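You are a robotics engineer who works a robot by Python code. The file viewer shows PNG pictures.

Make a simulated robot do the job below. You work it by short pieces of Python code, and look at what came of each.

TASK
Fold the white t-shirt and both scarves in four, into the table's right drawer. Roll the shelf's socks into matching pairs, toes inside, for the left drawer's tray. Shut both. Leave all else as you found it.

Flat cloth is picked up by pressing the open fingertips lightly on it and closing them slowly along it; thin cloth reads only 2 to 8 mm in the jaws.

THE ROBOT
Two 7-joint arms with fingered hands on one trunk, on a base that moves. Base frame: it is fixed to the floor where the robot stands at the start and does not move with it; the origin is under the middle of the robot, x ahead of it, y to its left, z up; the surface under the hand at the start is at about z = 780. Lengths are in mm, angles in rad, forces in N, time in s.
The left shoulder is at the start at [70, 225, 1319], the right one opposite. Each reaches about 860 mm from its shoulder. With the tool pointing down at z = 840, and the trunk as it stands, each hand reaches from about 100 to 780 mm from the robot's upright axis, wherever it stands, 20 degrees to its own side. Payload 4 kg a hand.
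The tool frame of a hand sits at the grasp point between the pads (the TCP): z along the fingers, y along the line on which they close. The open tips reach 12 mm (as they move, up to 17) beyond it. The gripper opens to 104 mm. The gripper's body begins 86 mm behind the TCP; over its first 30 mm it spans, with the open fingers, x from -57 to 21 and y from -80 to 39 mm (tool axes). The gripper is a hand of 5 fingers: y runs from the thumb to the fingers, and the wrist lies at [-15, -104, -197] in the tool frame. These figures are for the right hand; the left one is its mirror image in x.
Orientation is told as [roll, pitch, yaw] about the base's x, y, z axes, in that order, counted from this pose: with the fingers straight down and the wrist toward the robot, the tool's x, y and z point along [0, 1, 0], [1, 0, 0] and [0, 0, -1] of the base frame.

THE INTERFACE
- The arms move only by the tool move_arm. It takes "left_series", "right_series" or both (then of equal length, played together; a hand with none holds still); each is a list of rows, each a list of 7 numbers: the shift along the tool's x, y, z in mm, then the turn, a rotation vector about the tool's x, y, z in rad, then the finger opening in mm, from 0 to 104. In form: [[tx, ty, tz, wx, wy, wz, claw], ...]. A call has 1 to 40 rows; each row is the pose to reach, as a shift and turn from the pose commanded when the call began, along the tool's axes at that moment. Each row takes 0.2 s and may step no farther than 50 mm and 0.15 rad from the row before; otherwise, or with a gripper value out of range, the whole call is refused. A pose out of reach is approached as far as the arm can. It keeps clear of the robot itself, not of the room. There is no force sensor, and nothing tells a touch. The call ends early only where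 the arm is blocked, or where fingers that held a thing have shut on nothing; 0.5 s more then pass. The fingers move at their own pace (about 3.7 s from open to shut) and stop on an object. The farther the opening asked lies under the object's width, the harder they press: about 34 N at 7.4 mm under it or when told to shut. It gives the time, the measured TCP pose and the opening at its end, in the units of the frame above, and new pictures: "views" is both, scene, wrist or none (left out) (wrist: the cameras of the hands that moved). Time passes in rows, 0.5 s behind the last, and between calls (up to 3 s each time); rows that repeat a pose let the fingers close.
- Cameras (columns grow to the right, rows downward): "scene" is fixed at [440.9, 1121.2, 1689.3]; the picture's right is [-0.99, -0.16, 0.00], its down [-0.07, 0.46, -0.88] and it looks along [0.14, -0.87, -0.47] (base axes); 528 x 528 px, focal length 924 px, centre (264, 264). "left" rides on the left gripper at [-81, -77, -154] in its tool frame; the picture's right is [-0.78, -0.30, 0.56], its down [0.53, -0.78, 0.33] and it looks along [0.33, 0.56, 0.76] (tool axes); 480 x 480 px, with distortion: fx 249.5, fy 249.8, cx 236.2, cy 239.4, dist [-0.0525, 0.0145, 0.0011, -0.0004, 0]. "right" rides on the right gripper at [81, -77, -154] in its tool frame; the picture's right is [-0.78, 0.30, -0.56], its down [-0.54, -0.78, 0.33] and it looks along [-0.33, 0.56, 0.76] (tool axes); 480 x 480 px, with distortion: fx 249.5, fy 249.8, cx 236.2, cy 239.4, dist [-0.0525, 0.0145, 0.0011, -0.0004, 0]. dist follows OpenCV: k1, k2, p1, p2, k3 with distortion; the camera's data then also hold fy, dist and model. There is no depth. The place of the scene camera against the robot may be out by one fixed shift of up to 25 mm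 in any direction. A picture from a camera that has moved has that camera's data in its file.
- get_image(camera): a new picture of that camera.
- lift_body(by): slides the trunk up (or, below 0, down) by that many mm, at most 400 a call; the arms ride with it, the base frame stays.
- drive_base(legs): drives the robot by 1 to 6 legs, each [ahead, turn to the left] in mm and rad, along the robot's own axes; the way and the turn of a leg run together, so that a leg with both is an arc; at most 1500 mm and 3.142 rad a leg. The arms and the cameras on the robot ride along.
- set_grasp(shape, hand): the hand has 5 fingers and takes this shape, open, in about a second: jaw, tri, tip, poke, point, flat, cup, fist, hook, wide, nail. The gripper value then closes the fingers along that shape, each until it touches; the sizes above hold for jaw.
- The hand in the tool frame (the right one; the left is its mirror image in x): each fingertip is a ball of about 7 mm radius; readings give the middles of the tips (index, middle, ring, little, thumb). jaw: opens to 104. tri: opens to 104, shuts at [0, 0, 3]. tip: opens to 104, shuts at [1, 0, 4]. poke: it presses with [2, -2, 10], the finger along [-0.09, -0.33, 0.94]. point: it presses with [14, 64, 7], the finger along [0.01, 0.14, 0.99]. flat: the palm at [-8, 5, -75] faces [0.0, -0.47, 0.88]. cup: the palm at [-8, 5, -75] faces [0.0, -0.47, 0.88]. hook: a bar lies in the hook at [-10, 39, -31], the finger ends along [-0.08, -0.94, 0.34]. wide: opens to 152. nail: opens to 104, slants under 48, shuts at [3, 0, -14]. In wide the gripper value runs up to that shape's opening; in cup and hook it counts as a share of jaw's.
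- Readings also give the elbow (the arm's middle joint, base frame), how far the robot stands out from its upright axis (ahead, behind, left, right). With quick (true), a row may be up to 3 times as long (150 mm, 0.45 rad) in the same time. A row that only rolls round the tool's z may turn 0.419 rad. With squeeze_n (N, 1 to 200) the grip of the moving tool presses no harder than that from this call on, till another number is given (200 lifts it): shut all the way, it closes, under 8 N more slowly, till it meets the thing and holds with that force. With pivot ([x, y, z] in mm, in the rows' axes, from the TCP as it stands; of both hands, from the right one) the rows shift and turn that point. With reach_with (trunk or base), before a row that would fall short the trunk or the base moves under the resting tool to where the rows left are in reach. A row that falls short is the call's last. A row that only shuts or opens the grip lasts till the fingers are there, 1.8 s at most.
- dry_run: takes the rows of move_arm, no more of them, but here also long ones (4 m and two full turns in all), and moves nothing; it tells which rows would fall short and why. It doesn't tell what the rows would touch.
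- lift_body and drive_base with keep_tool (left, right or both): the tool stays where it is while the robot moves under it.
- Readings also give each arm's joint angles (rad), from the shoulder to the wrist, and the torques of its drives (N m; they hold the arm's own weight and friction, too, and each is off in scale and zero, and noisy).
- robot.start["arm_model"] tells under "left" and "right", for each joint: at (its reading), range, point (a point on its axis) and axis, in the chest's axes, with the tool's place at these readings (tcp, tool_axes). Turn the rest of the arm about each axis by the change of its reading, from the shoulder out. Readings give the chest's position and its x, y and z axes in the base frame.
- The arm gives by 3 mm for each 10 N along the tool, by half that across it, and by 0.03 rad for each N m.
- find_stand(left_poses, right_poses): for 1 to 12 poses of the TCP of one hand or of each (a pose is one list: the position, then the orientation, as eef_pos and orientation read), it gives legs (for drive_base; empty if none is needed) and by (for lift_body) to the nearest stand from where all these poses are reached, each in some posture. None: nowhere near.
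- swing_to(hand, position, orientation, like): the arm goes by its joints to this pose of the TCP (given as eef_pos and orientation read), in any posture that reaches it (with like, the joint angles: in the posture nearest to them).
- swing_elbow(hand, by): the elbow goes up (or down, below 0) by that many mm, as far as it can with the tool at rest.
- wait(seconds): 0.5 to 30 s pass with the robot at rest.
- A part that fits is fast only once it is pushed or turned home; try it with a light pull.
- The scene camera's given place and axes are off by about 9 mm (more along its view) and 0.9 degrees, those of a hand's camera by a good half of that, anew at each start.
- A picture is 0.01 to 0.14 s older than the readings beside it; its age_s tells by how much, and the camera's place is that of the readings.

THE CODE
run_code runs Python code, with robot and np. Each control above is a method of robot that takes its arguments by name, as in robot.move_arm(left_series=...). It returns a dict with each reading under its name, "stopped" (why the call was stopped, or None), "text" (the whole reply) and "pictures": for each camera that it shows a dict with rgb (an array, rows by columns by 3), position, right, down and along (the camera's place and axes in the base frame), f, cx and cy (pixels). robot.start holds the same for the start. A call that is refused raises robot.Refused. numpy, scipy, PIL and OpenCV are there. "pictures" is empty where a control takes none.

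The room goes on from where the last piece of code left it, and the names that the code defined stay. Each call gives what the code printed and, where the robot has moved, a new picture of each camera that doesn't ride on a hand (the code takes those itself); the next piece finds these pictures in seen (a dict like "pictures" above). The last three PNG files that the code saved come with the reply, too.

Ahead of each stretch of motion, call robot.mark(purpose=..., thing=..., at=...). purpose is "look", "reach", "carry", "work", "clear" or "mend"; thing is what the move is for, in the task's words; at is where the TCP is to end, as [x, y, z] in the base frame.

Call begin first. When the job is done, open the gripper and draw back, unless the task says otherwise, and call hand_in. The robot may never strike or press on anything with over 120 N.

Request:
begin()

```text
The code runs in /workdir/runs/start0.
t: 0.0
left_eef_pos: [519.6, 337.5, 1298.0]
left_orientation: [0.019, -0.026, 0.012]
left_opening: 103.7
left_shape: jaw
left_fingertips: [[-6.8, 58.0, 2.1], [10.8, 60.2, 4.0], [28.1, 60.1, 0.0], [43.6, 56.9, -18.7], [0.2, -58.5, 1.4]]
left_joint angles: [1.349, 1.199, -0.75, 1.89, 1.281, -1.628, 0.569]
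left_joint torques: [11.65, 1.69, 6.7, 0.23, -0.46, 0.72, 0.14]
left_elbow: [203.0, 527.0, 1304.0]
right_eef_pos: [554.6, -116.8, 1310.5]
right_orientation: [-0.005, -0.007, -0.002]
right_opening: 103.7
right_shape: jaw
right_fingertips: [[5.7, 58.5, 2.3], [-11.5, 59.3, 4.5], [-28.5, 59.2, 0.0], [-43.1, 57.1, -18.4], [0.5, -59.3, 1.4]]
right_joint angles: [1.806, 0.518, -1.276, 1.749, -1.923, 1.726, -2.005]
right_joint torques: [20.95, -0.15, 9.88, -4.19, -0.78, -0.12, -0.08]
right_elbow: [357.0, -372.0, 1393.0]
trunk travel left (down, up): [-814.0, 126.0]
robot x, y, heading: [-0.7, -3.0, -0.003]
stands out: [630.0, 270.0, 580.0, 470.0]
chest position: [0.4, -28.7, 1320.7]
chest axes: [[1.0, 0.0, -0.0003], [0.0, 0.9998, 0.0217], [0.0003, -0.0217, 0.9998]]
at 0 s; pictures: scene
```

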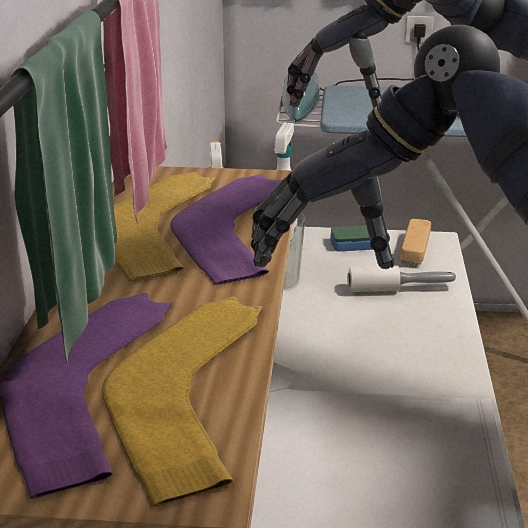

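```python
from PIL import Image
import json
print(robot.start.keys())
print(robot.start['arm_model'])
for c in ['left','right','scene']:
    r=robot.get_image(camera=c)
    p=r['pictures'][c]
    print(c,{k:v for k,v in p.items() if k!='rgb'})
    Image.fromarray(p['rgb']).resize((p['rgb'].shape[1]*2,p['rgb'].shape[0]*2),Image.LANCZOS).save(f'{c}0.png')
print(r['text'])
print([m for m in dir(robot) if not m.startswith('_')])
```

```text
dict_keys(['stopped', 'text', 't', 'left_eef_pos', 'left_orientation', 'left_opening', 'left_shape', 'left_fingertips', 'left_joint angles', 'left_joint torques', 'left_elbow', 'right_eef_pos', 'right_orientation', 'right_opening', 'right_shape', 'right_fingertips', 'right_joint angles', 'right_joint torques', 'right_elbow', 'trunk travel left (down, up)', 'robot x, y, heading', 'stands out', 'chest position', 'chest axes', 'pictures', 'arm_model'])
{'left': {'at': [1.34966, 1.19852, -0.75084, 1.89019, 1.28125, -1.62804, 0.56933], 'range': [[-1.15192, 2.96706], [-0.40143, 2.56563], [-2.56563, 2.56563], [0.03491, 2.51327], [-2.86234, 2.86234], [-2.00713, 2.00713], [-3.00197, 3.00197]], 'point': [[69.6, 183.6, -6.1], [69.6, 253.6, -7.6], [104.8, 345.6, -17.5], [202.4, 555.6, -29.0], [276.4, 520.6, 30.4], [409.1, 411.9, 153.0], [443.3, 411.3, 110.0]], 'axis': [[0.0, -0.9998, 0.0217], [0.219, 0.0212, 0.9755], [-0.3549, -0.9295, 0.0999], [0.515, -0.2836, -0.8089], [-0.6293, 0.5157, -0.5815], [-0.4108, -0.8558, -0.3144], [-0.6226, 0.0114, 0.7824]], 'slides': [False, False, False, False, False, False, False], 'tcp': [518.9, 393.5, -41.0], 'tool_axes': [[-0.0131, 0.9996, -0.0249], [0.9996, 0.0137, 0.026], [0.0264, -0.0246, -0.9993]]}, 'right': {'at': [1.80624, 0.51819, -1.27671, 1.74865, -1.92388, 1.72596, -2.00503], 'range': [[-1.15192, 2.96706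], [-0.40143, 2.56563], [-2.56563, 2.56563], [0.03491, 2.51327], [-2.86234, 2.86234], [-2.00713, 2.00713], [-3.00197, 3.00197]], 'point': [[69.6, -126.3, 0.6], [69.6, -196.3, 2.2], [153.2, -244.9, 23.3], [356.2, -341.5, 80.1], [397.8, -257.6, 118.5], [447.9, -65.1, 188.2], [481.3, -67.3, 144.6]], 'axis': [[0.0, -0.9998, 0.0217], [0.2336, -0.0211, -0.9721], [0.8447, -0.4908, 0.2136], [-0.3632, -0.2323, 0.9023], [0.2376, 0.9133, 0.3308], [-0.7198, 0.3942, -0.5714], [0.6077, -0.04, -0.7931]], 'slides': [False, False, False, False, False, False, False], 'tcp': [553.8, -59.9, -8.7], 'tool_axes': [[0.0015, 0.9988, -0.0492], [1.0, -0.0011, 0.0075], [0.0074, -0.0492, -0.9988]]}}
left {'position': array([ 439.6,  252. , 1447.8]), 'right': array([-0.2727, -0.768 , -0.5794]), 'down': array([-0.7743,  0.5327, -0.3417]), 'along': array([ 0.5711,  0.3555, -0.74  ]), 'f': 249.5, 'cx': 236.2, 'cy': 239.4, 'fy': 249.8, 'dist': array([-0.0525,  0.0145,  0.0011, -0.0004,  0.    ]), 'model': 'radial', 'age_s': 0.087}
right {'position': array([ 475.4,  -34.8, 1465.2]), 'right': array([ 0.2902, -0.7744,  0.5622]), 'down': array([-0.7761, -0.5342, -0.3352]), 'along': array([ 0.5599, -0.3391, -0.756 ]), 'f': 249.5, 'cx': 236.2, 'cy': 239.4, 'fy': 249.8, 'dist': array([-0.0525,  0.0145,  0.0011, -0.0004,  0.    ]), 'model': 'radial', 'age_s': 0.068}
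scene {'position': array([ 440.9, 1121.2, 1689.3]), 'right': array([-0.9878, -0.1559,  0.    ]), 'down': array([-0.073 ,  0.4624, -0.8837]), 'along': array([ 0.1378, -0.8729, -0.4681]), 'f': 924.0, 'cx': 264.0, 'cy': 264.0, 'age_s': 0.065}
taken
['Refused', 'start']
at 0 s; pictures: left0.png, right0.png, scene0.png
```

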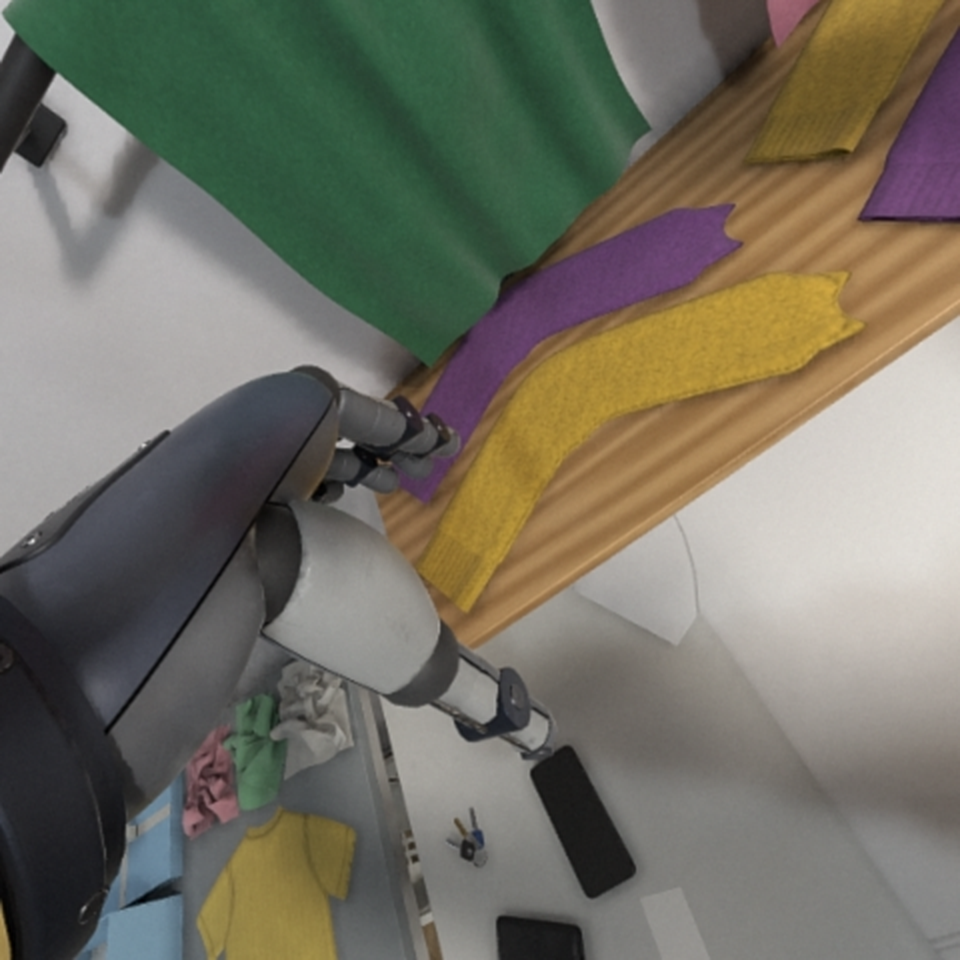

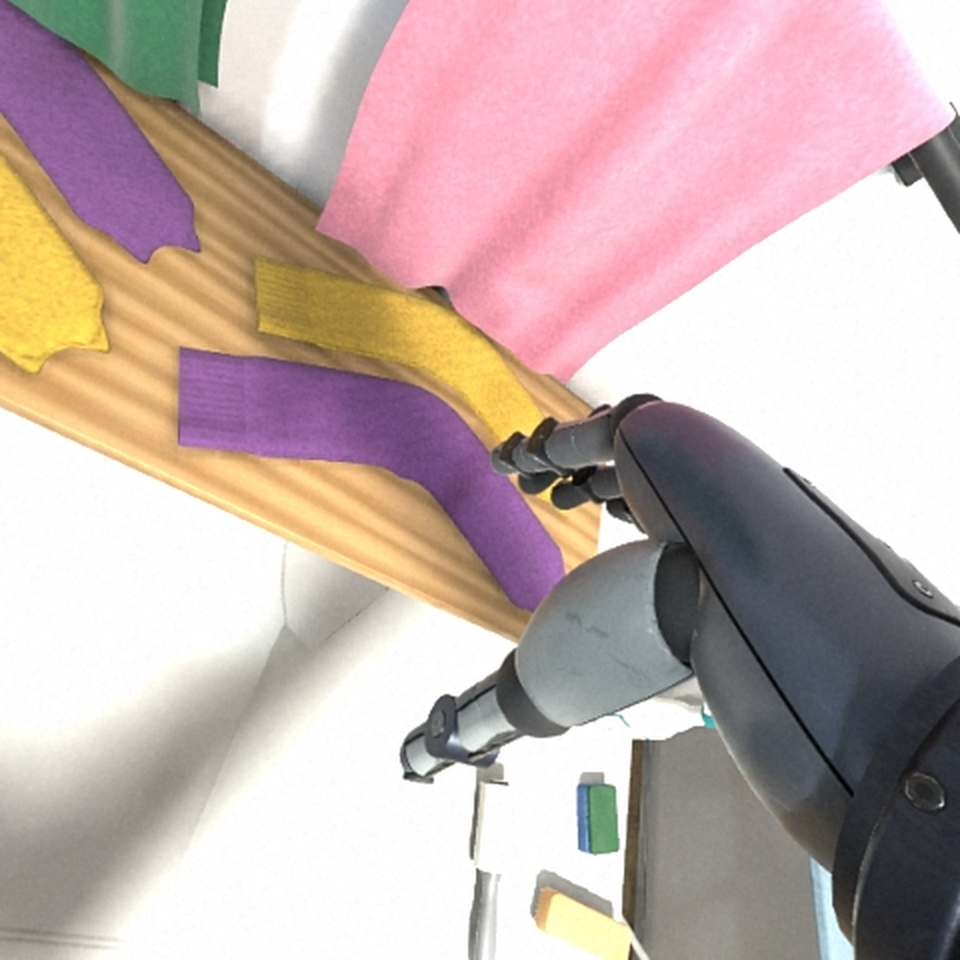

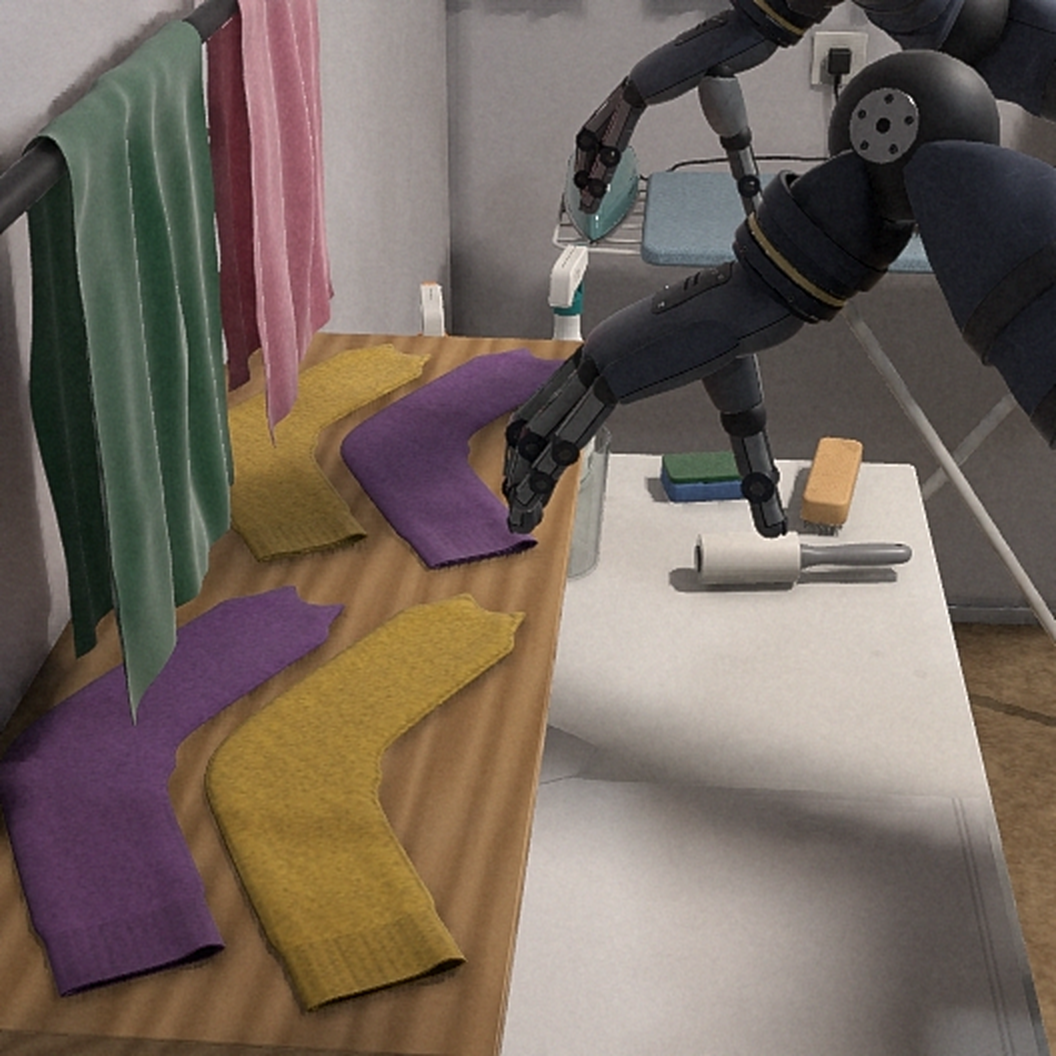

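```python
import cv2, pickle
from scipy.spatial.transform import Rotation as Rot
from PIL import ImageDraw
np.set_printoptions(precision=1,suppress=True,linewidth=150)
def pic(c):
    return robot.get_image(camera=c)['pictures'][c]
def Kd(p):
    K=np.array([[p['f'],0,p['cx']],[0,p.get('fy',p['f']),p['cy']],[0,0,1.]])
    d=np.array(p.get('dist',np.zeros(5)),float)
    return K,d
def Rc(p):
    M=np.array([p['right'],p['down'],p['along']],float).T
    U,S,Vt=np.linalg.svd(M); return U@Vt
def ray(p,uv):
    K,d=Kd(p)
    n=cv2.undistortPointsIter(np.array(uv,float).reshape(-1,1,2),K,d,None,None,(cv2.TERM_CRITERIA_COUNT|cv2.TERM_CRITERIA_EPS,50,1e-8)).reshape(-1,2)
    v=np.c_[n,np.ones(len(n))]@Rc(p).T
    v/=np.linalg.norm(v,axis=1,keepdims=True)
    return v if np.ndim(uv)>1 else v[0]
def onz(p,uv,z,ax=2):
    v=ray(p,uv); o=np.array(p['position'])
    if v.ndim==1: return o+v*(z-o[ax])/v[ax]
    return o+v*((z-o[ax])/v[:,ax])[:,None]
def proj(p,X):
    X=np.array(X,float); sh=X.shape[:-1]
    c=(X.reshape(-1,3)-p['position'])@Rc(p)
    K,d=Kd(p)
    z=np.where(c[:,2]>1e-3,c[:,2],np.nan)
    x=c[:,0]/z;y=c[:,1]/z;r2=x*x+y*y
    k=1+d[0]*r2+d[1]*r2*r2+d[4]*r2**3
    xd=x*k+2*d[2]*x*y+d[3]*(r2+2*x*x); yd=y*k+d[2]*(r2+2*y*y)+2*d[3]*x*y
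    return np.stack([K[0,0]*xd+K[0,2],K[1,1]*yd+K[1,2]],-1).reshape(sh+(2,))
def tri(obs):
    A=np.zeros((3,3));b=np.zeros(3);L=[]
    for p,uv in obs:
        v=ray(p,uv);M=np.eye(3)-np.outer(v,v);A+=M;b+=M@p['position'];L.append((M,np.array(p['position'])))
    X=np.linalg.solve(A,b)
    return X,[round(float(np.linalg.norm(M@(X-o))),1) for M,o in L]
def ortho(p,z,xr=(200,1000),yr=(-700,900),s=1.0,grid=50,gam=None,draw=True):
    # picture: up = +x, left = +y
    xs=np.arange(xr[1],xr[0],-1/s); ys=np.arange(yr[1],yr[0],-1/s)
    Y,X=np.meshgrid(ys,xs)
    uv=np.nan_to_num(proj(p,np.stack([X,Y,np.full_like(X,z)],-1)),nan=-10).astype(np.float32)
    im=cv2.remap(p['rgb'],uv[...,0],uv[...,1],cv2.INTER_CUBIC)
    if gam is not None: im=gam(im)
    I=Image.fromarray(im)
    if not draw: return I
    D=ImageDraw.Draw(I,'RGBA')
    for x in range(int(np.ceil(xr[0]/grid))*grid,int(xr[1])+1,grid):
        r=(xr[1]-x)*s; D.line([(0,r),(I.width,r)],fill=(0,200,255,90 if x%100==0 else 40)); D.text((2,r),str(x),fill=(255,0,0))
    for y in range(int(np.ceil(yr[0]/grid))*grid,int(yr[1])+1,grid):
        c=(yr[1]-y)*s; D.line([(c,0),(c,I.height)],fill=(0,200,255,90 if y%100==0 else 40)); D.text((c+2,2),str(y),fill=(255,0,0))
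    return I
def big(p,name,k=2,crop=None,gam=None):
    im=p['rgb']
    if gam is not None: im=gam(im)
    if crop: im=im[crop[1]:crop[3],crop[0]:crop[2]]
    Image.fromarray(im).resize((int(im.shape[1]*k),int(im.shape[0]*k)),Image.BICUBIC).save(name)
L0,R0,S0=pic('left'),pic('right'),pic('scene')
h=lambda u,v:(u/2-0.25,v/2-0.25)
pts={'purple cuff near':[(L0,h(861,219)),(R0,h(180,349)),(S0,h(430,569))],
'yellow cuff far':[(L0,h(748,163)),(R0,h(255,258)),(S0,h(262,560))],
'yellow cuff near':[(L0,h(852,152)),(R0,h(259,331)),(S0,h(365,538))],
'ptoe1':[(L0,h(735,205)),(R0,h(200,250)),(S0,h(295,588))],
'ptoe2':[(L0,h(742,244)),(R0,h(147,262)),(S0,h(343,605))],
'ytoe1':[(L0,h(850,272)),(R0,h(108,350)),(S0,h(470,595))],
'ytoe2':[(L0,h(863,325)),(R0,h(36,373)),(S0,h(526,613))],
'ycuffL':[(L0,h(469,612)),(S0,h(465,962))],
'green corner':[(L0,h(432,366)),(S0,h(135,724))],
'pink corner':[(R0,h(318,230)),(S0,h(274,443)),(L0,h(778,46))],
'sleeve':[(L0,h(678,644)),(S0,h(600,746))],
'sleeve2':[(R0,h(312,652)),(S0,h(600,746))],
}
for k,o in pts.items(): print(k,*tri(o))
```

```text
purple cuff near [ 688.    65.2 1097.1] [12.6, 5.0, 17.0]
yellow cuff far [ 800.7   75.  1101. ] [12.3, 8.0, 17.6]
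yellow cuff near [ 740.2   32.8 1100.6] [13.2, 6.1, 17.9]
ptoe1 [ 770.4  106.8 1100.9] [12.1, 8.6, 19.1]
ptoe2 [ 733.2  124.8 1099.6] [11.8, 7.2, 17.5]
ytoe1 [ 655.6   96.6 1097.6] [12.7, 4.9, 17.3]
ytoe2 [ 616.1  115.3 1096.7] [12.9, 4.3, 16.8]
ycuffL [ 583.   460.2 1104.8] [8.2, 8.2]
green corner [ 764.9  382.9 1174.5] [10.9, 10.9]
pink corner [ 797.8   39.2 1172.4] [9.0, 18.3, 13.5]
sleeve [ 514.2  314.8 1126.8] [16.0, 16.0]
sleeve2 [ 596.4 -215.9  763.1] [8.2, 8.2]
at 0 s; pictures: none, as the robot has not moved
```

```python
for k,o in pts.items():
    oo=[x for x in o if x[0] is not S0]
    if len(oo)==2: print(k,*tri(oo))
def gm(lo,hi):
    return lambda im: (np.clip((im.astype(float)-lo)/(hi-lo),0,1)*255).astype(np.uint8)
ortho(L0,780,xr=(150,1000),yr=(-500,1000),s=.9,gam=gm(60,230)).save('a.png')
ortho(R0,780,xr=(150,1000),yr=(-900,600),s=.9,gam=gm(120,255)).save('b.png')
ortho(S0,780,xr=(150,1000),yr=(-900,600),s=.9,gam=gm(60,230)).save('c.png')
```

```text
purple cuff near [ 696.3   63.7 1100. ] [4.3, 4.3]
yellow cuff far [ 817.8   73.2 1096.2] [3.7, 3.7]
yellow cuff near [ 751.4   30.6 1101. ] [4.6, 4.6]
ptoe1 [ 785.6  105.6 1098.4] [2.9, 2.9]
ptoe2 [ 746.1  124.  1097.4] [3.4, 3.4]
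ytoe1 [ 663.    95.2 1102. ] [4.2, 4.2]
ytoe2 [ 623.7  114.1 1100.3] [4.5, 4.5]
pink corner [ 818.7   35.8 1167. ] [4.2, 4.2]
at 0 s; pictures: a.png, b.png, c.png
```

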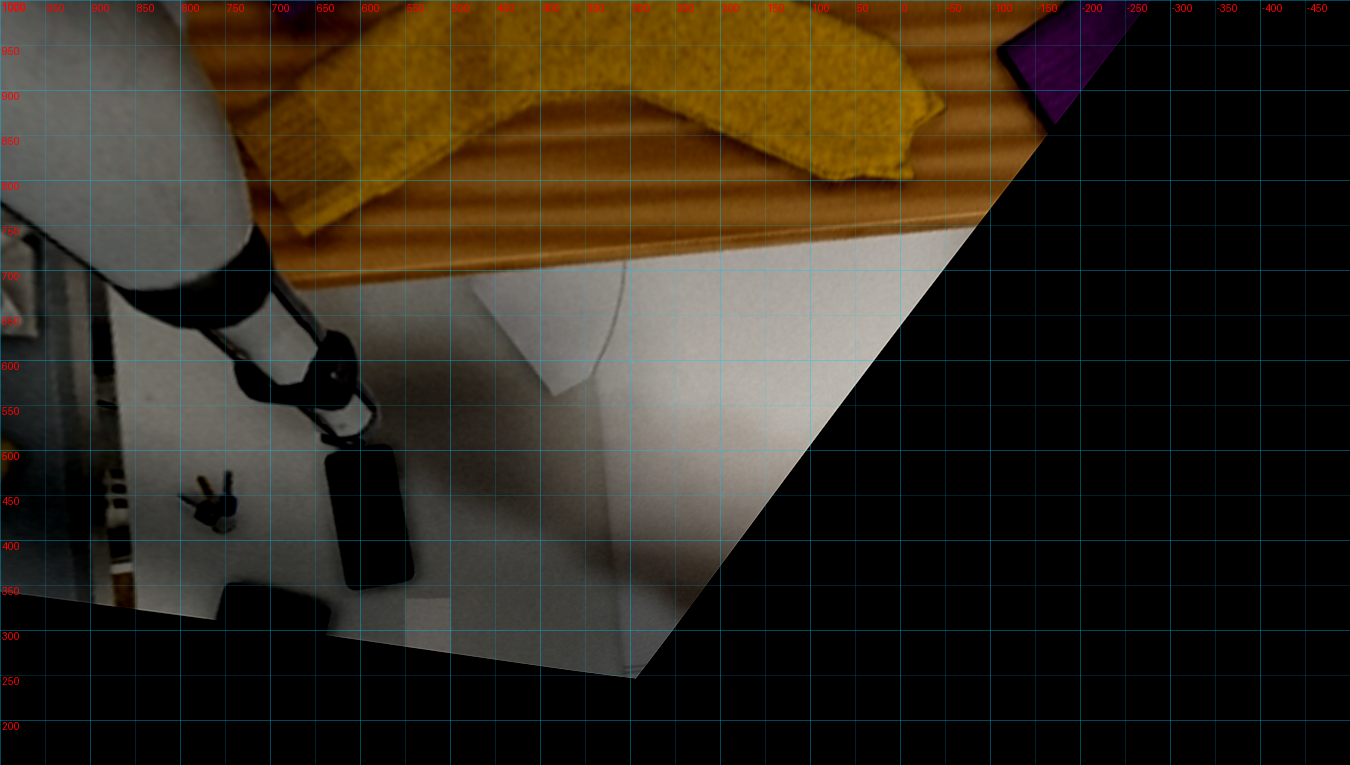

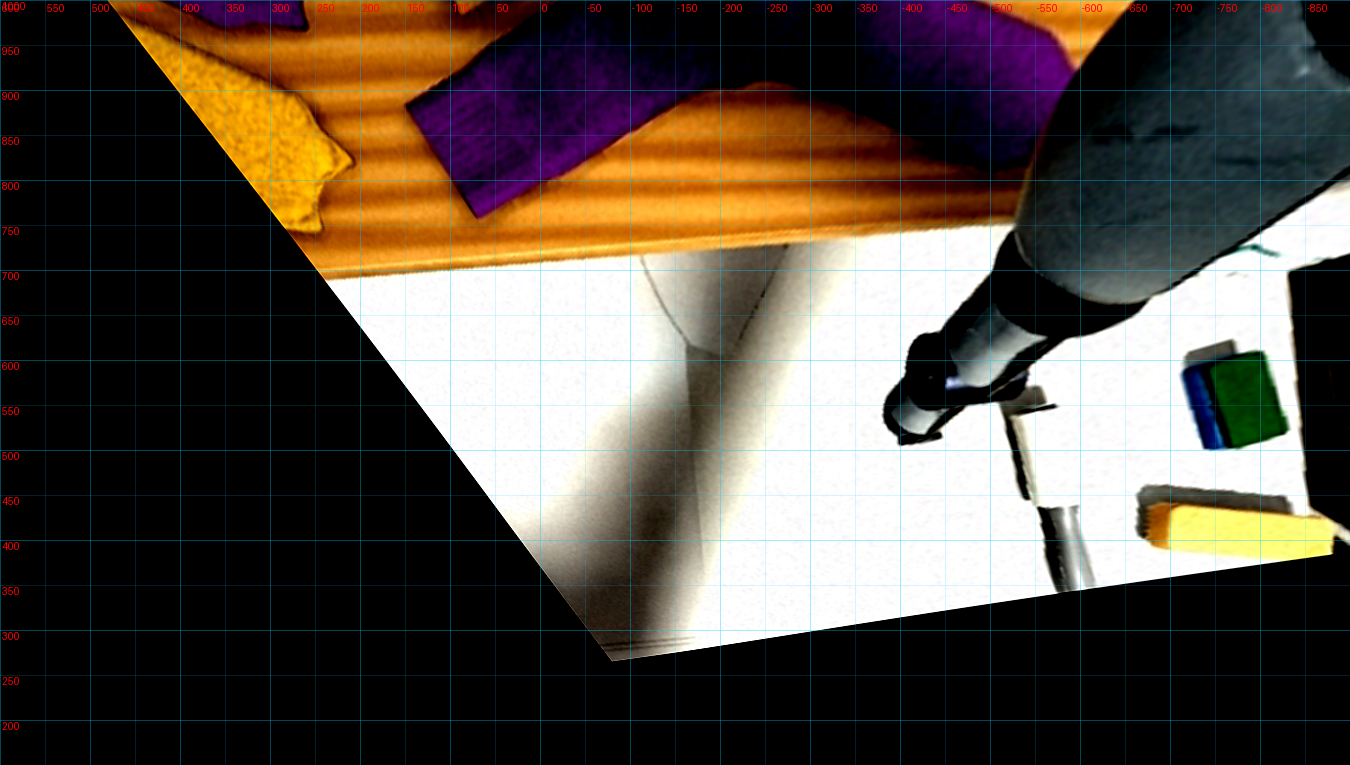

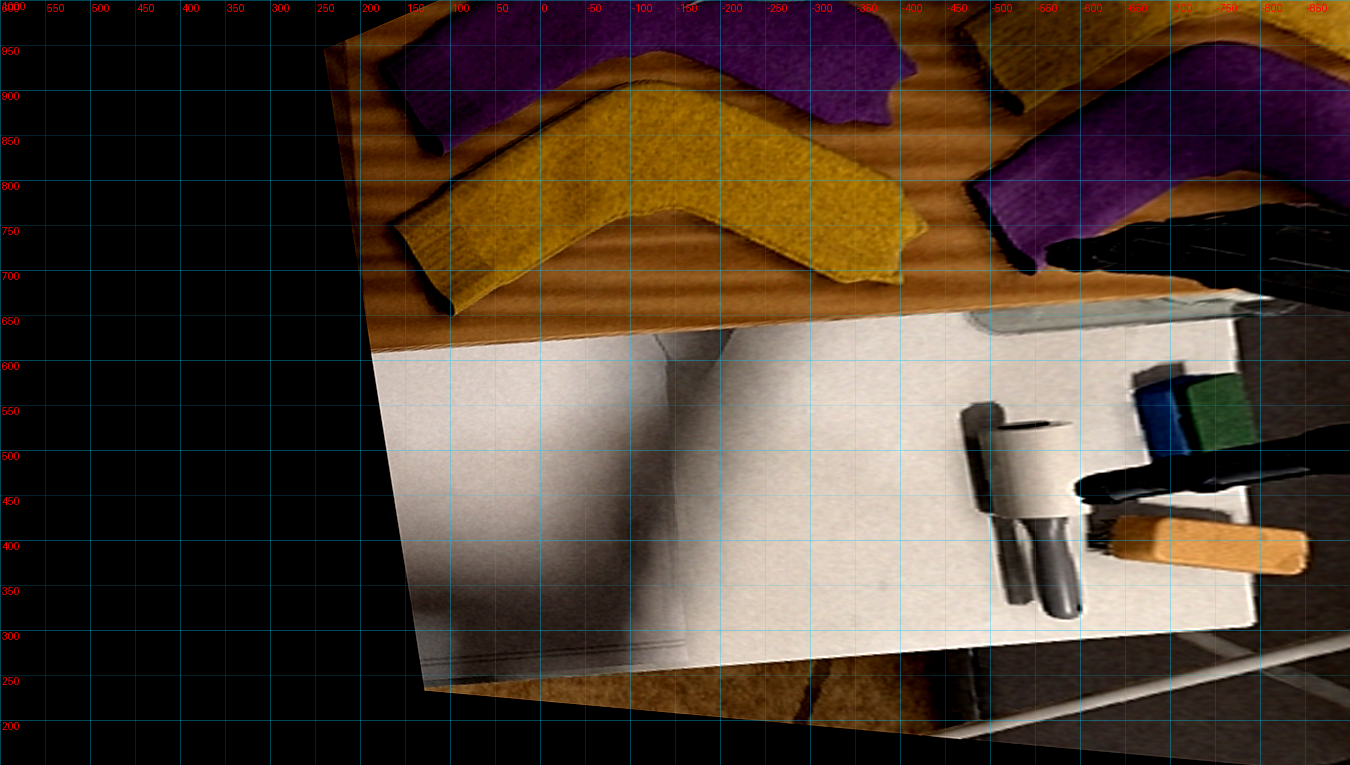

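```python
from scipy.spatial.transform import Slerp
from scipy.interpolate import PchipInterpolator
R00=np.array([[0,1,0],[1,0,0],[0,0,-1.]]).T
def RM(o): return Rot.from_euler('xyz',o).as_matrix()@R00
def RPY(R): return Rot.from_matrix(R@R00.T).as_euler('xyz')
ST=dict(robot.start)
CMD={}
def sync(hands=('left','right')):
    for hd in hands:
        g=CMD[hd][2] if hd in CMD else 104.
        CMD[hd]=[np.array(ST[hd+'_eef_pos'],float),RM(ST[hd+'_orientation']),g]
sync()
def upd(r):
    for k,v in r.items():
        if k!='pictures': ST[k]=v
def show(r=None):
    if r is not None and r.get('stopped'): print('STOPPED:',r['stopped'])
    for hd in('left','right'):
        print(hd,'pos',np.array(ST[hd+'_eef_pos']),'cmd',CMD[hd][0],'rpy',[round(float(x),3) for x in ST[hd+'_orientation']],'open',ST[hd+'_opening'],'elbow',np.array(ST[hd+'_elbow']),'q',[round(float(x),2) for x in ST[hd+'_joint angles']])
    print('t',ST['t'],'base',ST['robot x, y, heading'],'chest',ST['chest position'],'out',ST['stands out'])
def rows_of(hd,poses):
    p0,R0_,_=CMD[hd]
    return [[*map(float,R0_.T@(np.array(p)-p0)),*map(float,Rot.from_matrix(R0_.T@R).as_rotvec()),float(g)] for p,R,g in poses]
def asR(o): 
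    o=np.array(o,float); return o if o.ndim==2 else RM(o)
def plan(W,v=40,w=0.12,smooth=True,n=None):
    """W: {hand:[(pos,rot,grip),...]} equal counts; None keeps the earlier value. v may be a list per segment"""
    full={}
    for hd,ws in W.items():
        cur=list(CMD[hd]); L=[tuple(cur)]
        for p,o,g in ws:
            cur=[cur[0] if p is None else np.array(p,float),cur[1] if o is None else asR(o),cur[2] if g is None else g]; L.append(tuple(cur))
        full[hd]=L
    m=len(next(iter(full.values())))-1
    vs=v if np.ndim(v) else [v]*m
    dur=[]
    for i in range(m):
        d=0.3
        for L in full.values():
            d=max(d,np.linalg.norm(L[i+1][0]-L[i][0])/vs[i],Rot.from_matrix(L[i][1].T@L[i+1][1]).magnitude()/w)
        dur.append(max(d,n[i] if n else 0))
    if not smooth: dur=[np.ceil(d-1e-6) for d in dur]
    T=np.r_[0,np.cumsum(dur)]
    N=int(np.ceil(T[-1]-1e-6))
    while True:
        ts=np.linspace(0,T[-1],N+1); out={}; ok=True
        for hd,L in full.items():
            P=np.array([x[0] for x in L])
            pp=PchipInterpolator(T,P)(ts) if smooth and m>1 else np.array([np.interp(ts,T,P[:,k]) for k in range(3)]).T
            RR=Slerp(T,Rot.from_matrix([x[1] for x in L]))(np.clip(ts,0,T[-1]))
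            gg=np.interp(ts,T,[x[2] for x in L])
            if np.linalg.norm(np.diff(pp,axis=0),axis=1).max()>49 or (RR[:-1].inv()*RR[1:]).magnitude().max()>0.143: ok=False
            out[hd]=[(pp[i],RR[i].as_matrix(),gg[i]) for i in range(1,N+1)]
        if ok: return out
        N+=1
def dry(P):
    N=len(next(iter(P.values())))
    idx=np.unique(np.linspace(0,N-1,min(N,40)).round().astype(int))
    r=robot.dry_run(**{hd+'_series':rows_of(hd,[ps[i] for i in idx]) for hd,ps in P.items()})
    print(N,'rows:',r['text']); return r
def run(P,views=None,quiet=False,**kw):
    N=len(next(iter(P.values()))); k=int(np.ceil(N/40)); sz=int(np.ceil(N/k))
    for a in range(0,N,sz):
        args={hd+'_series':rows_of(hd,ps[a:a+sz]) for hd,ps in P.items()}
        if views and a+sz>=N: args['views']=views
        r=robot.move_arm(**args,**kw); upd(r)
        if r['stopped']:
            for hd,ps in P.items(): CMD[hd][2]=ps[a:a+sz][-1][2]
            sync(list(P)); print(r['text'][:600]); break
        for hd,ps in P.items(): CMD[hd]=list(ps[a:a+sz][-1])
    if not quiet: show(r)
    return r
def go(left=None,right=None,v=40,w=0.12,smooth=True,n=None,**kw):
    W={}
    if left: W['left']=left
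    if right: W['right']=right
    return run(plan(W,v,w,smooth,n),**kw)
def body(fn,**kw):
    r=getattr(robot,fn)(**kw); upd(r); sync(); show(r); return r
P=plan({'left':[([430,320,1150],[0,-.1,0],70),([450,290,930],[0,-.3,0],50)],'right':[([450,-130,1150],[0,-.1,0],70),([470,-130,930],[0,-.3,0],50)]})
r=dry(P); print(r.keys())
ortho(L0,1100,xr=(500,950),yr=(-400,650),s=1.2).save('a.png')
ortho(R0,1100,xr=(500,950),yr=(-400,650),s=1.2).save('b.png')
ortho(S0,1100,xr=(500,950),yr=(-400,650),s=1.2).save('c.png')
```

```text
11 rows: right hand would fall short: row 10, 11 (row 10: joint 3, 5 at its end (1 is at the shoulder); short by 18.0 mm and 0.017 rad; another posture of the arm reaches the last pose; with reach_with the robot looks for a place from which the rows are in reach)
left fingertips at the last pose, as now bent (base frame): [[507.0, 287.0, 943.0], [508.0, 304.0, 943.0], [508.0, 321.0, 947.0], [499.0, 336.0, 964.0], [395.0, 293.0, 909.0]]
right fingertips at the last pose, as now bent (base frame): [[526.0, -123.0, 944.0], [527.0, -140.0, 943.0], [526.0, -157.0, 947.0], [518.0, -172.0, 965.0], [414.0, -129.0, 910.0]]
dict_keys(['stopped', 'text', 'right hand would fall short', 'left fingertips at the last pose, as now bent (base frame)', 'right fingertips at the last pose, as now bent (base frame)', 'pictures'])
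at 0 s; pictures: scene, a.png, b.png, c.png
```

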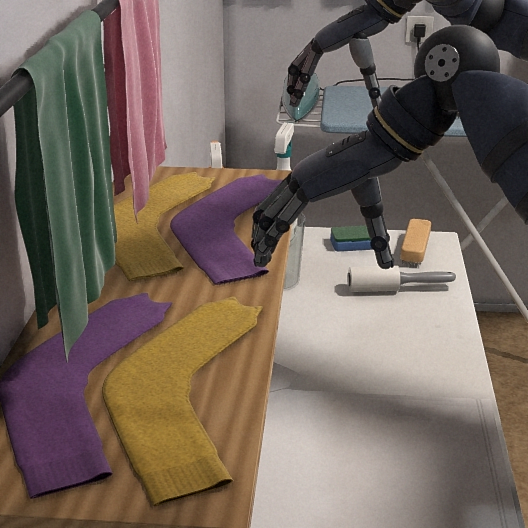

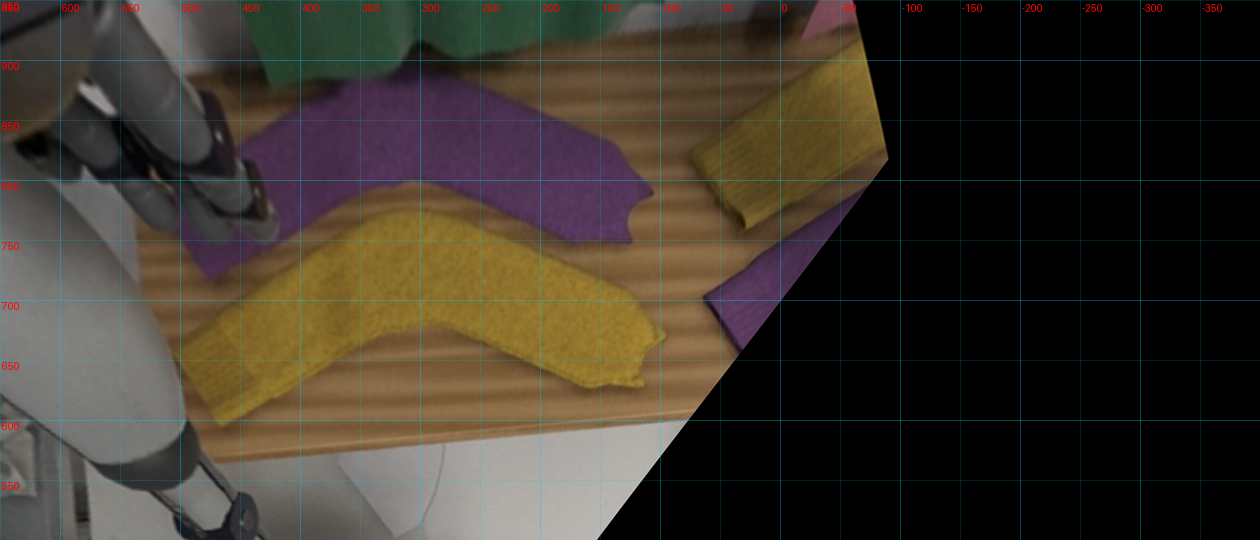

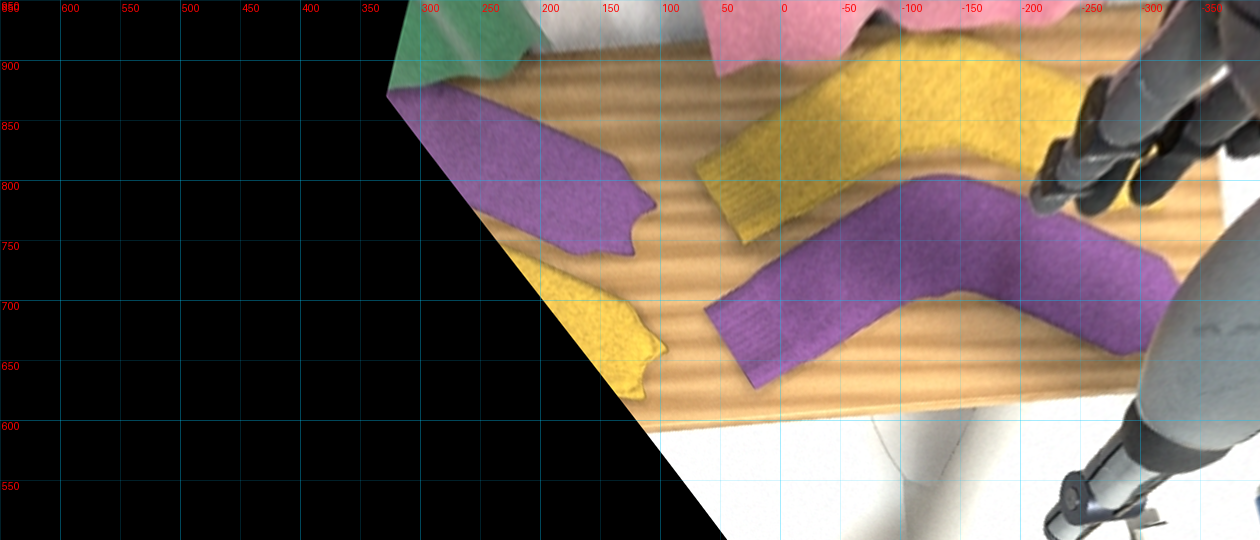

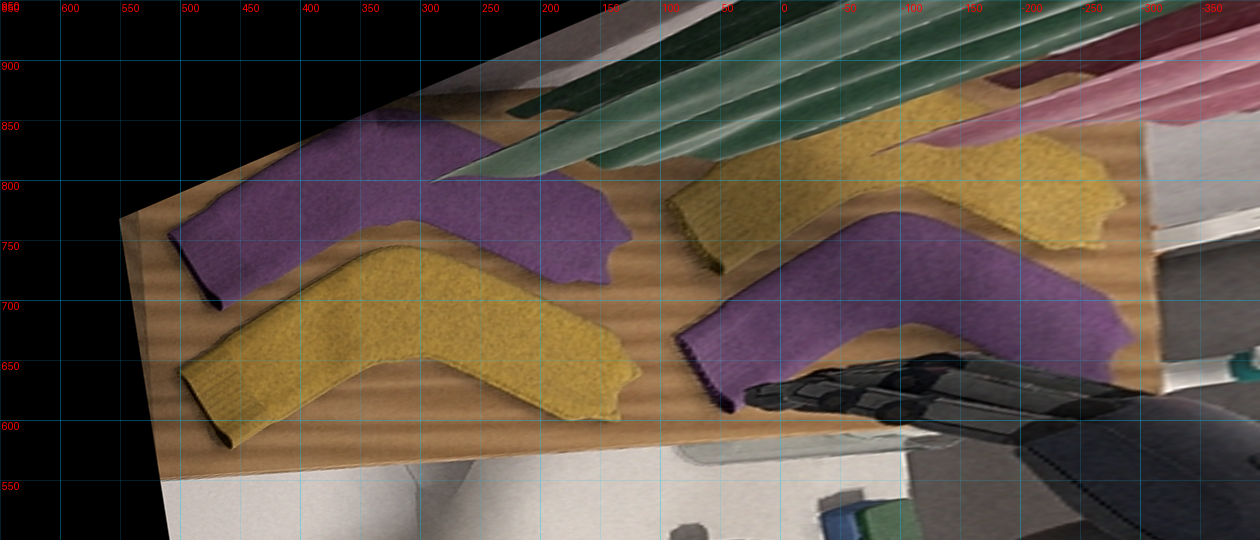

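```python
from scipy.optimize import least_squares
AM=robot.start['arm_model']
def rodr(a,t):
    a=a/np.linalg.norm(a); K=np.array([[0,-a[2],a[1]],[a[2],0,-a[0]],[-a[1],a[0],0]])
    return np.eye(3)+np.sin(t)*K+(1-np.cos(t))*K@K
def chest():
    return np.array(ST['chest position'],float),np.array(ST['chest axes'],float).T
def fk(hd,q,ch=None):
    m=AM[hd]; R=np.eye(3); t=np.zeros(3); J=[]; A=[]
    for i in range(7):
        p=np.array(m['point'][i]); a=np.array(m['axis'][i])
        J.append(R@p+t); A.append(R@a)
        Ri=rodr(a,q[i]-m['at'][i]); t=R@(p-Ri@p)+t; R=R@Ri
    cp,cR=ch if ch is not None else chest()
    tcp=R@np.array(m['tcp'])+t; Rt=R@np.array(m['tool_axes']).T
    return cR@tcp+cp,cR@Rt,np.array(J)@cR.T+cp,np.array(A)@cR.T
for hd in('left','right'):
    p,R,J,A=fk(hd,ST[hd+'_joint angles']); print(p,RPY(R)*100,J)
def ik(hd,p,R,q0,ch=None,wq=2.0,elb=None,it=80):
    rg=np.array(AM[hd]['range']); R=asR(R)
    q=np.clip(np.array(q0,float),rg[:,0]+.02,rg[:,1]-.02)
    def f(q):
        pp,RR,J,A=fk(hd,q,ch)
        e=[pp-p,300*Rot.from_matrix(RR@R.T).as_rotvec(),wq*(q-q0)*0.3]
        if elb is not None: e.append([0.05*(J[3][2]-elb)])
        return np.concatenate(e)
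    s=least_squares(f,q,bounds=(rg[:,0]+.01,rg[:,1]-.01),max_nfev=it)
    return s.x,float(np.linalg.norm(s.fun[:6]))
def chest_at(dx=0,dy=0,dz=0,dyaw=0):
    cp,cR=chest(); b=np.array([*ST['robot x, y, heading'][:2],0]); Z=Rot.from_euler('z',dyaw).as_matrix()
    return Z@(cp-b)+b+[dx,dy,dz],Z@cR
def f2(q): return [round(float(x),2) for x in q]
qn=[0.6,0.4,-0.3,1.2,0.3,-0.8,0.]
for dz in(-150,-250,-350):
  for pit in (0,-.2):
    for hd,p in(('left',[790,280,790]),('right',[820,-110,790]),('left',[280,320,790]),('right',[300,-150,790])):
        ch=chest_at(30,50,dz,0.07)
        best=None
        for q0 in (qn,[0.6,0.4,-0.3,1.2,-0.3,0.8,0.],ST[hd+'_joint angles']):
            q,e=ik(hd,np.array(p),[0,pit,.07],np.array(q0),ch)
            if best is None or e<best[1]-.5: best=(q,e)
        q,e=best; J=fk(hd,q,ch)[2]
        print(dz,pit,hd,p,round(e,1),f2(q),J[3],J[5])
```

```text
[ 519.3  365.9 1288.1] [-0.3 -2.6  1.4] [[  70.   155.  1318.6]
 [  70.   225.  1318.6]
 [ 105.1  317.2 1310.7]
 [ 202.6  527.5 1303.7]
 [ 276.7  491.3 1362.3]
 [ 409.5  380.1 1482.5]
 [ 443.7  380.4 1439.5]]
[ 553.9  -88.1 1310.6] [-2.7 -0.7 -0. ] [[  70.  -155.  1318.5]
 [  70.  -225.  1318.6]
 [ 153.6 -274.  1338.6]
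 [ 356.7 -371.8 1393.2]
 [ 398.2 -288.8 1433.5]
 [ 448.2  -97.8 1507.4]
 [ 481.6  -99.  1463.7]]
-150 0 left [790, 280, 790] 0.0 [1.03, 0.04, -0.36, 0.54, 0.21, -0.9, 0.19] [ 375.9  305.2 1015.8] [684.8 287.7 987.2]
-150 0 right [820, -110, 790] 0.0 [1.04, 0.09, -0.33, 0.51, 0.27, -0.88, 0.1] [ 410.5 -172.1 1019.6] [ 716.9 -132.3  987.2]
-150 0 left [280, 320, 790] 30.3 [-0.75, 0.39, 0.09, 2.5, 0.2, -1.09, 0.29] [-117.5  393.9  932.7] [187.1 340.2 961.2]
-150 0 right [300, -150, 790] 40.4 [0.84, 1.19, -2.04, 2.5, -0.26, -1.31, 1.81] [ 233.  -462.3 1069.8] [ 211.7 -176.7  949.4]
-150 -0.2 left [790, 280, 790] 0.0 [0.84, 0.08, -0.34, 0.84, 0.1, -0.81, 0.27] [338.8 317.4 961.5] [647.8 285.1 962.6]
-150 -0.2 right [820, -110, 790] 0.0 [0.84, 0.14, -0.32, 0.83, 0.19, -0.79, 0.19] [ 374.4 -191.3  964.3] [ 679.9 -134.9  962.5]
-150 -0.2 left [280, 320, 790] 20.4 [-0.97, 0.6, -0.02, 2.5, -0.25, -0.72, 0.77] [-142.6  450.7  999.2] [138.5 331.9 941.4]
-150 -0.2 right [300, -150, 790] 26.9 [0.53, 1.19, -1.95, 2.5, -0.7, -1.43, 1.86] [ 200.  -464.5 1045.4] [ 159.2 -177.7  933.2]
-250 0 left [790, 280, 790] 0.0 [1.08, 0.08, -0.35, 0.79, 0.23, -1.18, 0.21] [381.2 319.3 929.5] [684.8 287.7 987.2]
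-250 0 right [820, -110, 790] 0.0 [1.08, 0.14, -0.33, 0.77, 0.28, -1.17, 0.14] [ 416.  -186.7  932.1] [ 716.9 -132.3  987.2]
-250 0 left [280, 320, 790] 97.5 [-0.03, -0.14, 0.58, 2.5, 0.32, -2.0, -0.44] [ 93.7 243.2 740.1] [257.9 397.4 954. ]
-250 0 right [300, -150, 790] 116.2 [1.93, 1.21, -2.56, 2.5, 0.55, -0.97, 1.61] [ 260.  -465.4 1097.3] [ 320.2 -199.6  948.2]
-250 -0.2 left [790, 280, 790] 0.0 [0.91, 0.12, -0.34, 1.05, 0.15, -1.07, 0.26] [351.4 330.1 881.1] [647.8 285.1 962.6]
-250 -0.2 right [820, -110, 790] 0.0 [0.91, 0.18, -0.32, 1.04, 0.22, -1.06, 0.2] [ 387.3 -203.1  883.5] [ 679.9 -134.9  962.5]
-250 -0.2 left [280, 320, 790] 102.8 [-1.14, 0.8, 0.35, 2.5, 0.17, -0.5, 0.75] [-128.4  507.6  958.4] [152.8 404.3 876.2]
-250 -0.2 right [300, -150, 790] 116.4 [1.04, 1.22, -2.56, 2.5, -0.91, -1.46, 2.12] [ 236.1 -467.4  990.9] [ 152.1 -211.7  835.7]
-350 0 left [790, 280, 790] 0.0 [1.22, 0.08, -0.35, 0.84, 0.26, -1.37, 0.2] [397.7 322.4 873.8] [684.8 287.7 987.2]
-350 0 right [820, -110, 790] 0.0 [1.23, 0.14, -0.33, 0.82, 0.3, -1.36, 0.14] [ 432.2 -188.   876. ] [ 716.9 -132.3  987.2]
-350 0 left [280, 320, 790] 108.5 [0.34, 0.97, 0.17, 2.5, 1.28, -2.0, 0.78] [145.3 557.8 801.2] [ 289.1  391.4 1020.6]
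-350 0 right [300, -150, 790] 125.3 [2.63, 1.15, -2.43, 2.5, 1.54, -1.19, 1.23] [ 221.7 -458.1 1089.8] [ 345.7 -178.9 1033.6]
-350 -0.2 left [790, 280, 790] 0.0 [1.05, 0.13, -0.34, 1.12, 0.2, -1.28, 0.25] [375.1 335.4 822.4] [647.8 285.1 962.5]
-350 -0.2 right [820, -110, 790] 0.0 [1.05, 0.19, -0.31, 1.11, 0.26, -1.26, 0.2] [ 410.7 -205.5  824.4] [ 679.9 -134.9  962.5]
-350 -0.2 left [280, 320, 790] 137.7 [-1.14, 1.23, 1.32, 2.5, 1.41, -1.12, 0.57] [-20.9 589.9 925.2] [249.6 451.1 988.9]
-350 -0.2 right [300, -150, 790] 160.3 [2.74, 1.37, -2.56, 2.5, 1.39, -1.17, 1.07] [ 182.4 -487.  1031.9] [ 342.5 -220.9 1024.6]
at 0 s; pictures: none, as the robot has not moved
```

```python
r=robot.wait(seconds=1.0); upd(r); print(r['text'])
```

```text
t: 1.0
left_eef_pos: [517.7, 338.6, 1300.0]
left_orientation: [0.023, -0.03, 0.014]
left_opening: 103.7
left_shape: jaw
left_fingertips: [[-6.8, 58.0, 2.1], [10.8, 60.2, 4.0], [28.1, 60.1, 0.0], [43.6, 56.9, -18.7], [0.2, -58.5, 1.4]]
left_joint angles: [1.351, 1.203, -0.745, 1.895, 1.281, -1.634, 0.571]
left_joint torques: [11.28, 2.11, 6.69, 0.18, -0.49, 0.72, 0.16]
left_elbow: [202.0, 527.9, 1304.0]
right_eef_pos: [552.9, -116.7, 1310.9]
right_orientation: [-0.005, -0.009, -0.002]
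right_opening: 103.7
right_shape: jaw
right_fingertips: [[5.7, 58.5, 2.3], [-11.5, 59.3, 4.5], [-28.5, 59.2, 0.0], [-43.1, 57.1, -18.4], [0.5, -59.3, 1.4]]
right_joint angles: [1.806, 0.52, -1.276, 1.754, -1.923, 1.728, -2.0]
right_joint torques: [19.58, 0.29, 9.99, -3.7, -0.76, -0.17, -0.11]
right_elbow: [356.0, -372.0, 1393.0]
trunk travel left (down, up): [-814.0, 126.0]
robot x, y, heading: [-0.7, -3.0, -0.003]
stands out: [630.0, 270.0, 580.0, 470.0]
chest position: [0.2, -28.6, 1320.7]
chest axes: [[1.0, 0.0, -0.0001], [0.0, 0.9998, 0.0217], [0.0001, -0.0217, 0.9998]]
at 1 s; pictures: scene
```

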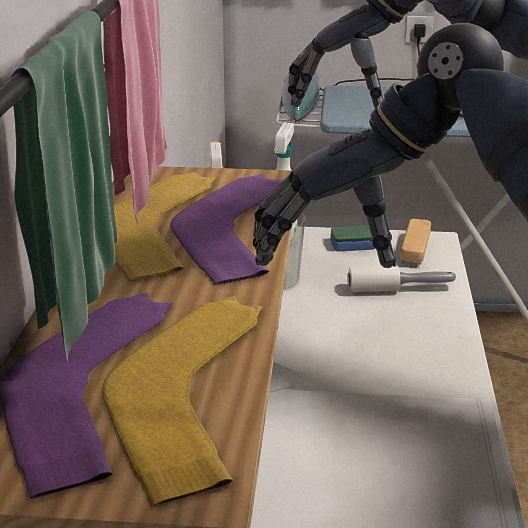

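```python
cp0=np.array(robot.start['chest position']); cR0=np.array(robot.start['chest axes']).T
AM={}
for hd in('left','right'):
    m=robot.start['arm_model'][hd]; T=lambda P: np.array(P)@cR0.T+cp0-[0,0,1318.6]
    AM[hd]=dict(at=m['at'],range=m['range'],point=T(m['point']),axis=np.array(m['axis'])@cR0.T,tcp=T(m['tcp']),tool_axes=np.array(m['tool_axes'])@cR0.T)
for hd in('left','right'):
    p,R,J,A=fk(hd,ST[hd+'_joint angles']); print(p,f2(RPY(R)*100),ST[hd+'_eef_pos'])
sync()
for tgt,o in (([470,-170,1190],[0,-.7,0]),([470,-170,1100],[0,-.5,0]),([450,-170,1060],[0,-.4,0])):
    q,e=ik('right',np.array(tgt),o,np.array([0.4,0.6,-0.6,2.0,0.4,-1.3,0.4])); print(tgt,f2(q),e,fk('right',q)[2][3])
    q0=np.array(ST['right_joint angles'])
    for s in np.linspace(0,1,9): print('   ',fk('right',q0+(q-q0)*s)[0])
# scene check
for hd in('left','right'):
    p,R,_=CMD[hd]; tips=np.array(ST[hd+'_fingertips'])@R.T+p
    print(hd,proj(seen['scene'],tips))
big(seen['scene'],'a.png',4,crop=(230,40,430,290))
```

```text
[ 517.5  339.2 1300.4] [2.14, -2.95, 1.68] [517.7, 338.6, 1300.0]
[ 553.1 -116.9 1310.4] [-0.49, -0.69, -0.31] [552.9, -116.7, 1310.9]
[470, -170, 1190] [0.79, 0.69, -0.99, 2.5, -0.14, -1.68, 1.09] 29.63337278573833 [ 265.9 -447.5 1133. ]
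    [ 553.1 -116.9 1310.4]
    [ 504.1    0.1 1294.6]
    [ 441.2   73.3 1338.6]
    [ 411.4   86.7 1411.8]
    [ 432.    51.9 1465.3]
    [ 483.9   -5.9 1462.4]
    [ 529.6  -64.6 1398. ]
    [ 537.7 -115.  1294.2]
    [ 496.3 -160.1 1184.6]
[470, -170, 1100] [0.23, 0.47, -0.58, 2.49, -0.22, -1.52, 0.7] 0.0020907695599048965 [ 154.6 -386.6 1025.1]
    [ 553.1 -116.9 1310.4]
    [ 495.9    9.6 1282.7]
    [ 426.7   85.1 1325.9]
    [ 399.6   92.2 1403.2]
    [ 430.9   44.2 1455.3]
    [ 493.8  -28.  1439.3]
    [ 541.3  -95.1 1351.9]
    [ 536.8 -142.1 1224.4]
    [ 470. -170. 1100.]
[450, -170, 1060] [0.15, 0.49, -0.6, 2.48, -0.2, -1.52, 0.73] 0.0021217556027309454 [ 130.9 -392.7 1022.1]
    [ 553.1 -116.9 1310.4]
    [ 496.5    8.4 1277.7]
    [ 429.5   83.5 1317. ]
    [ 406.3   91.  1389.7]
    [ 441.4   43.9 1434.9]
    [ 504.2  -27.3 1410. ]
    [ 545.7  -93.8 1314.3]
    [ 530.  -141.1 1182.4]
    [ 450. -170. 1060.]
left [[253.3 232.9]
 [248.1 242.1]
 [245.4 246.1]
 [246.6 235.1]
 [374.4 246.3]]
right [[281.1  85.8]
 [282.3  83.7]
 [284.1  77. ]
 [287.2  61.4]
 [366.9  88.9]]
at 1 s; pictures: a.png
```

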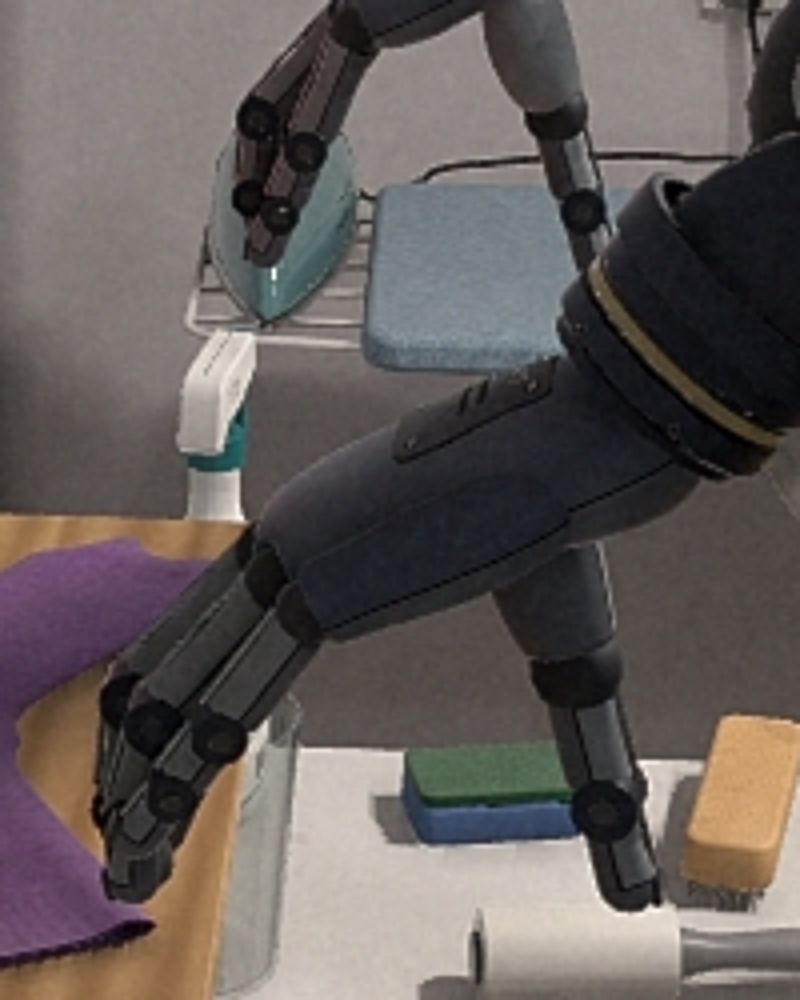

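```python
tgt=[460,-170,1070];o=[0,-.4,0.07]
q,e=ik('right',np.array(tgt),o,np.array([0.2,0.55,-0.6,2.4,0.0,-1.5,0.6])); print(f2(q),e)
robot.mark(purpose='reach',thing='white t-shirt',at=tgt)
try:
    r=body('swing_to',hand='right',position=tgt,orientation=o,like=f2(q)); print(r['text'][:300])
except robot.Refused as e: print('refused',e)
```

```text
[0.19, 0.52, -0.55, 2.47, -0.08, -1.48, 0.68] 0.0002688155358166588
left pos [ 517.7  338.5 1299.9] cmd [ 517.7  338.5 1299.9] rpy [0.023, -0.03, 0.014] open 103.7 elbow [ 202.   527.9 1304. ] q [1.35, 1.2, -0.74, 1.9, 1.28, -1.63, 0.57]
right pos [ 460.  -169.9 1070.1] cmd [ 460.  -169.9 1070.1] rpy [0.004, -0.4, 0.075] open 103.7 elbow [ 160. -410. 1060.] q [0.28, 0.63, -0.65, 2.47, -0.04, -1.48, 0.82]
t 6.1 base [-0.7, -3.0, -0.003] chest [0.1, -28.7, 1320.8] out [590.0, 270.0, 580.0, 510.0]
t: 6.1
left_eef_pos: [517.7, 338.5, 1299.9]
left_orientation: [0.023, -0.03, 0.014]
left_opening: 103.7
left_shape: jaw
left_fingertips: [[-6.8, 58.0, 2.1], [10.8, 60.2, 4.0], [28.1, 60.1, 0.0], [43.6, 56.9, -18.7], [0.2, -58.5, 1.4]]
left_joint angles: [1.349, 1.203, -0.745, 1.895, 1.281, -1.632, 0
at 6 s; pictures: scene
```

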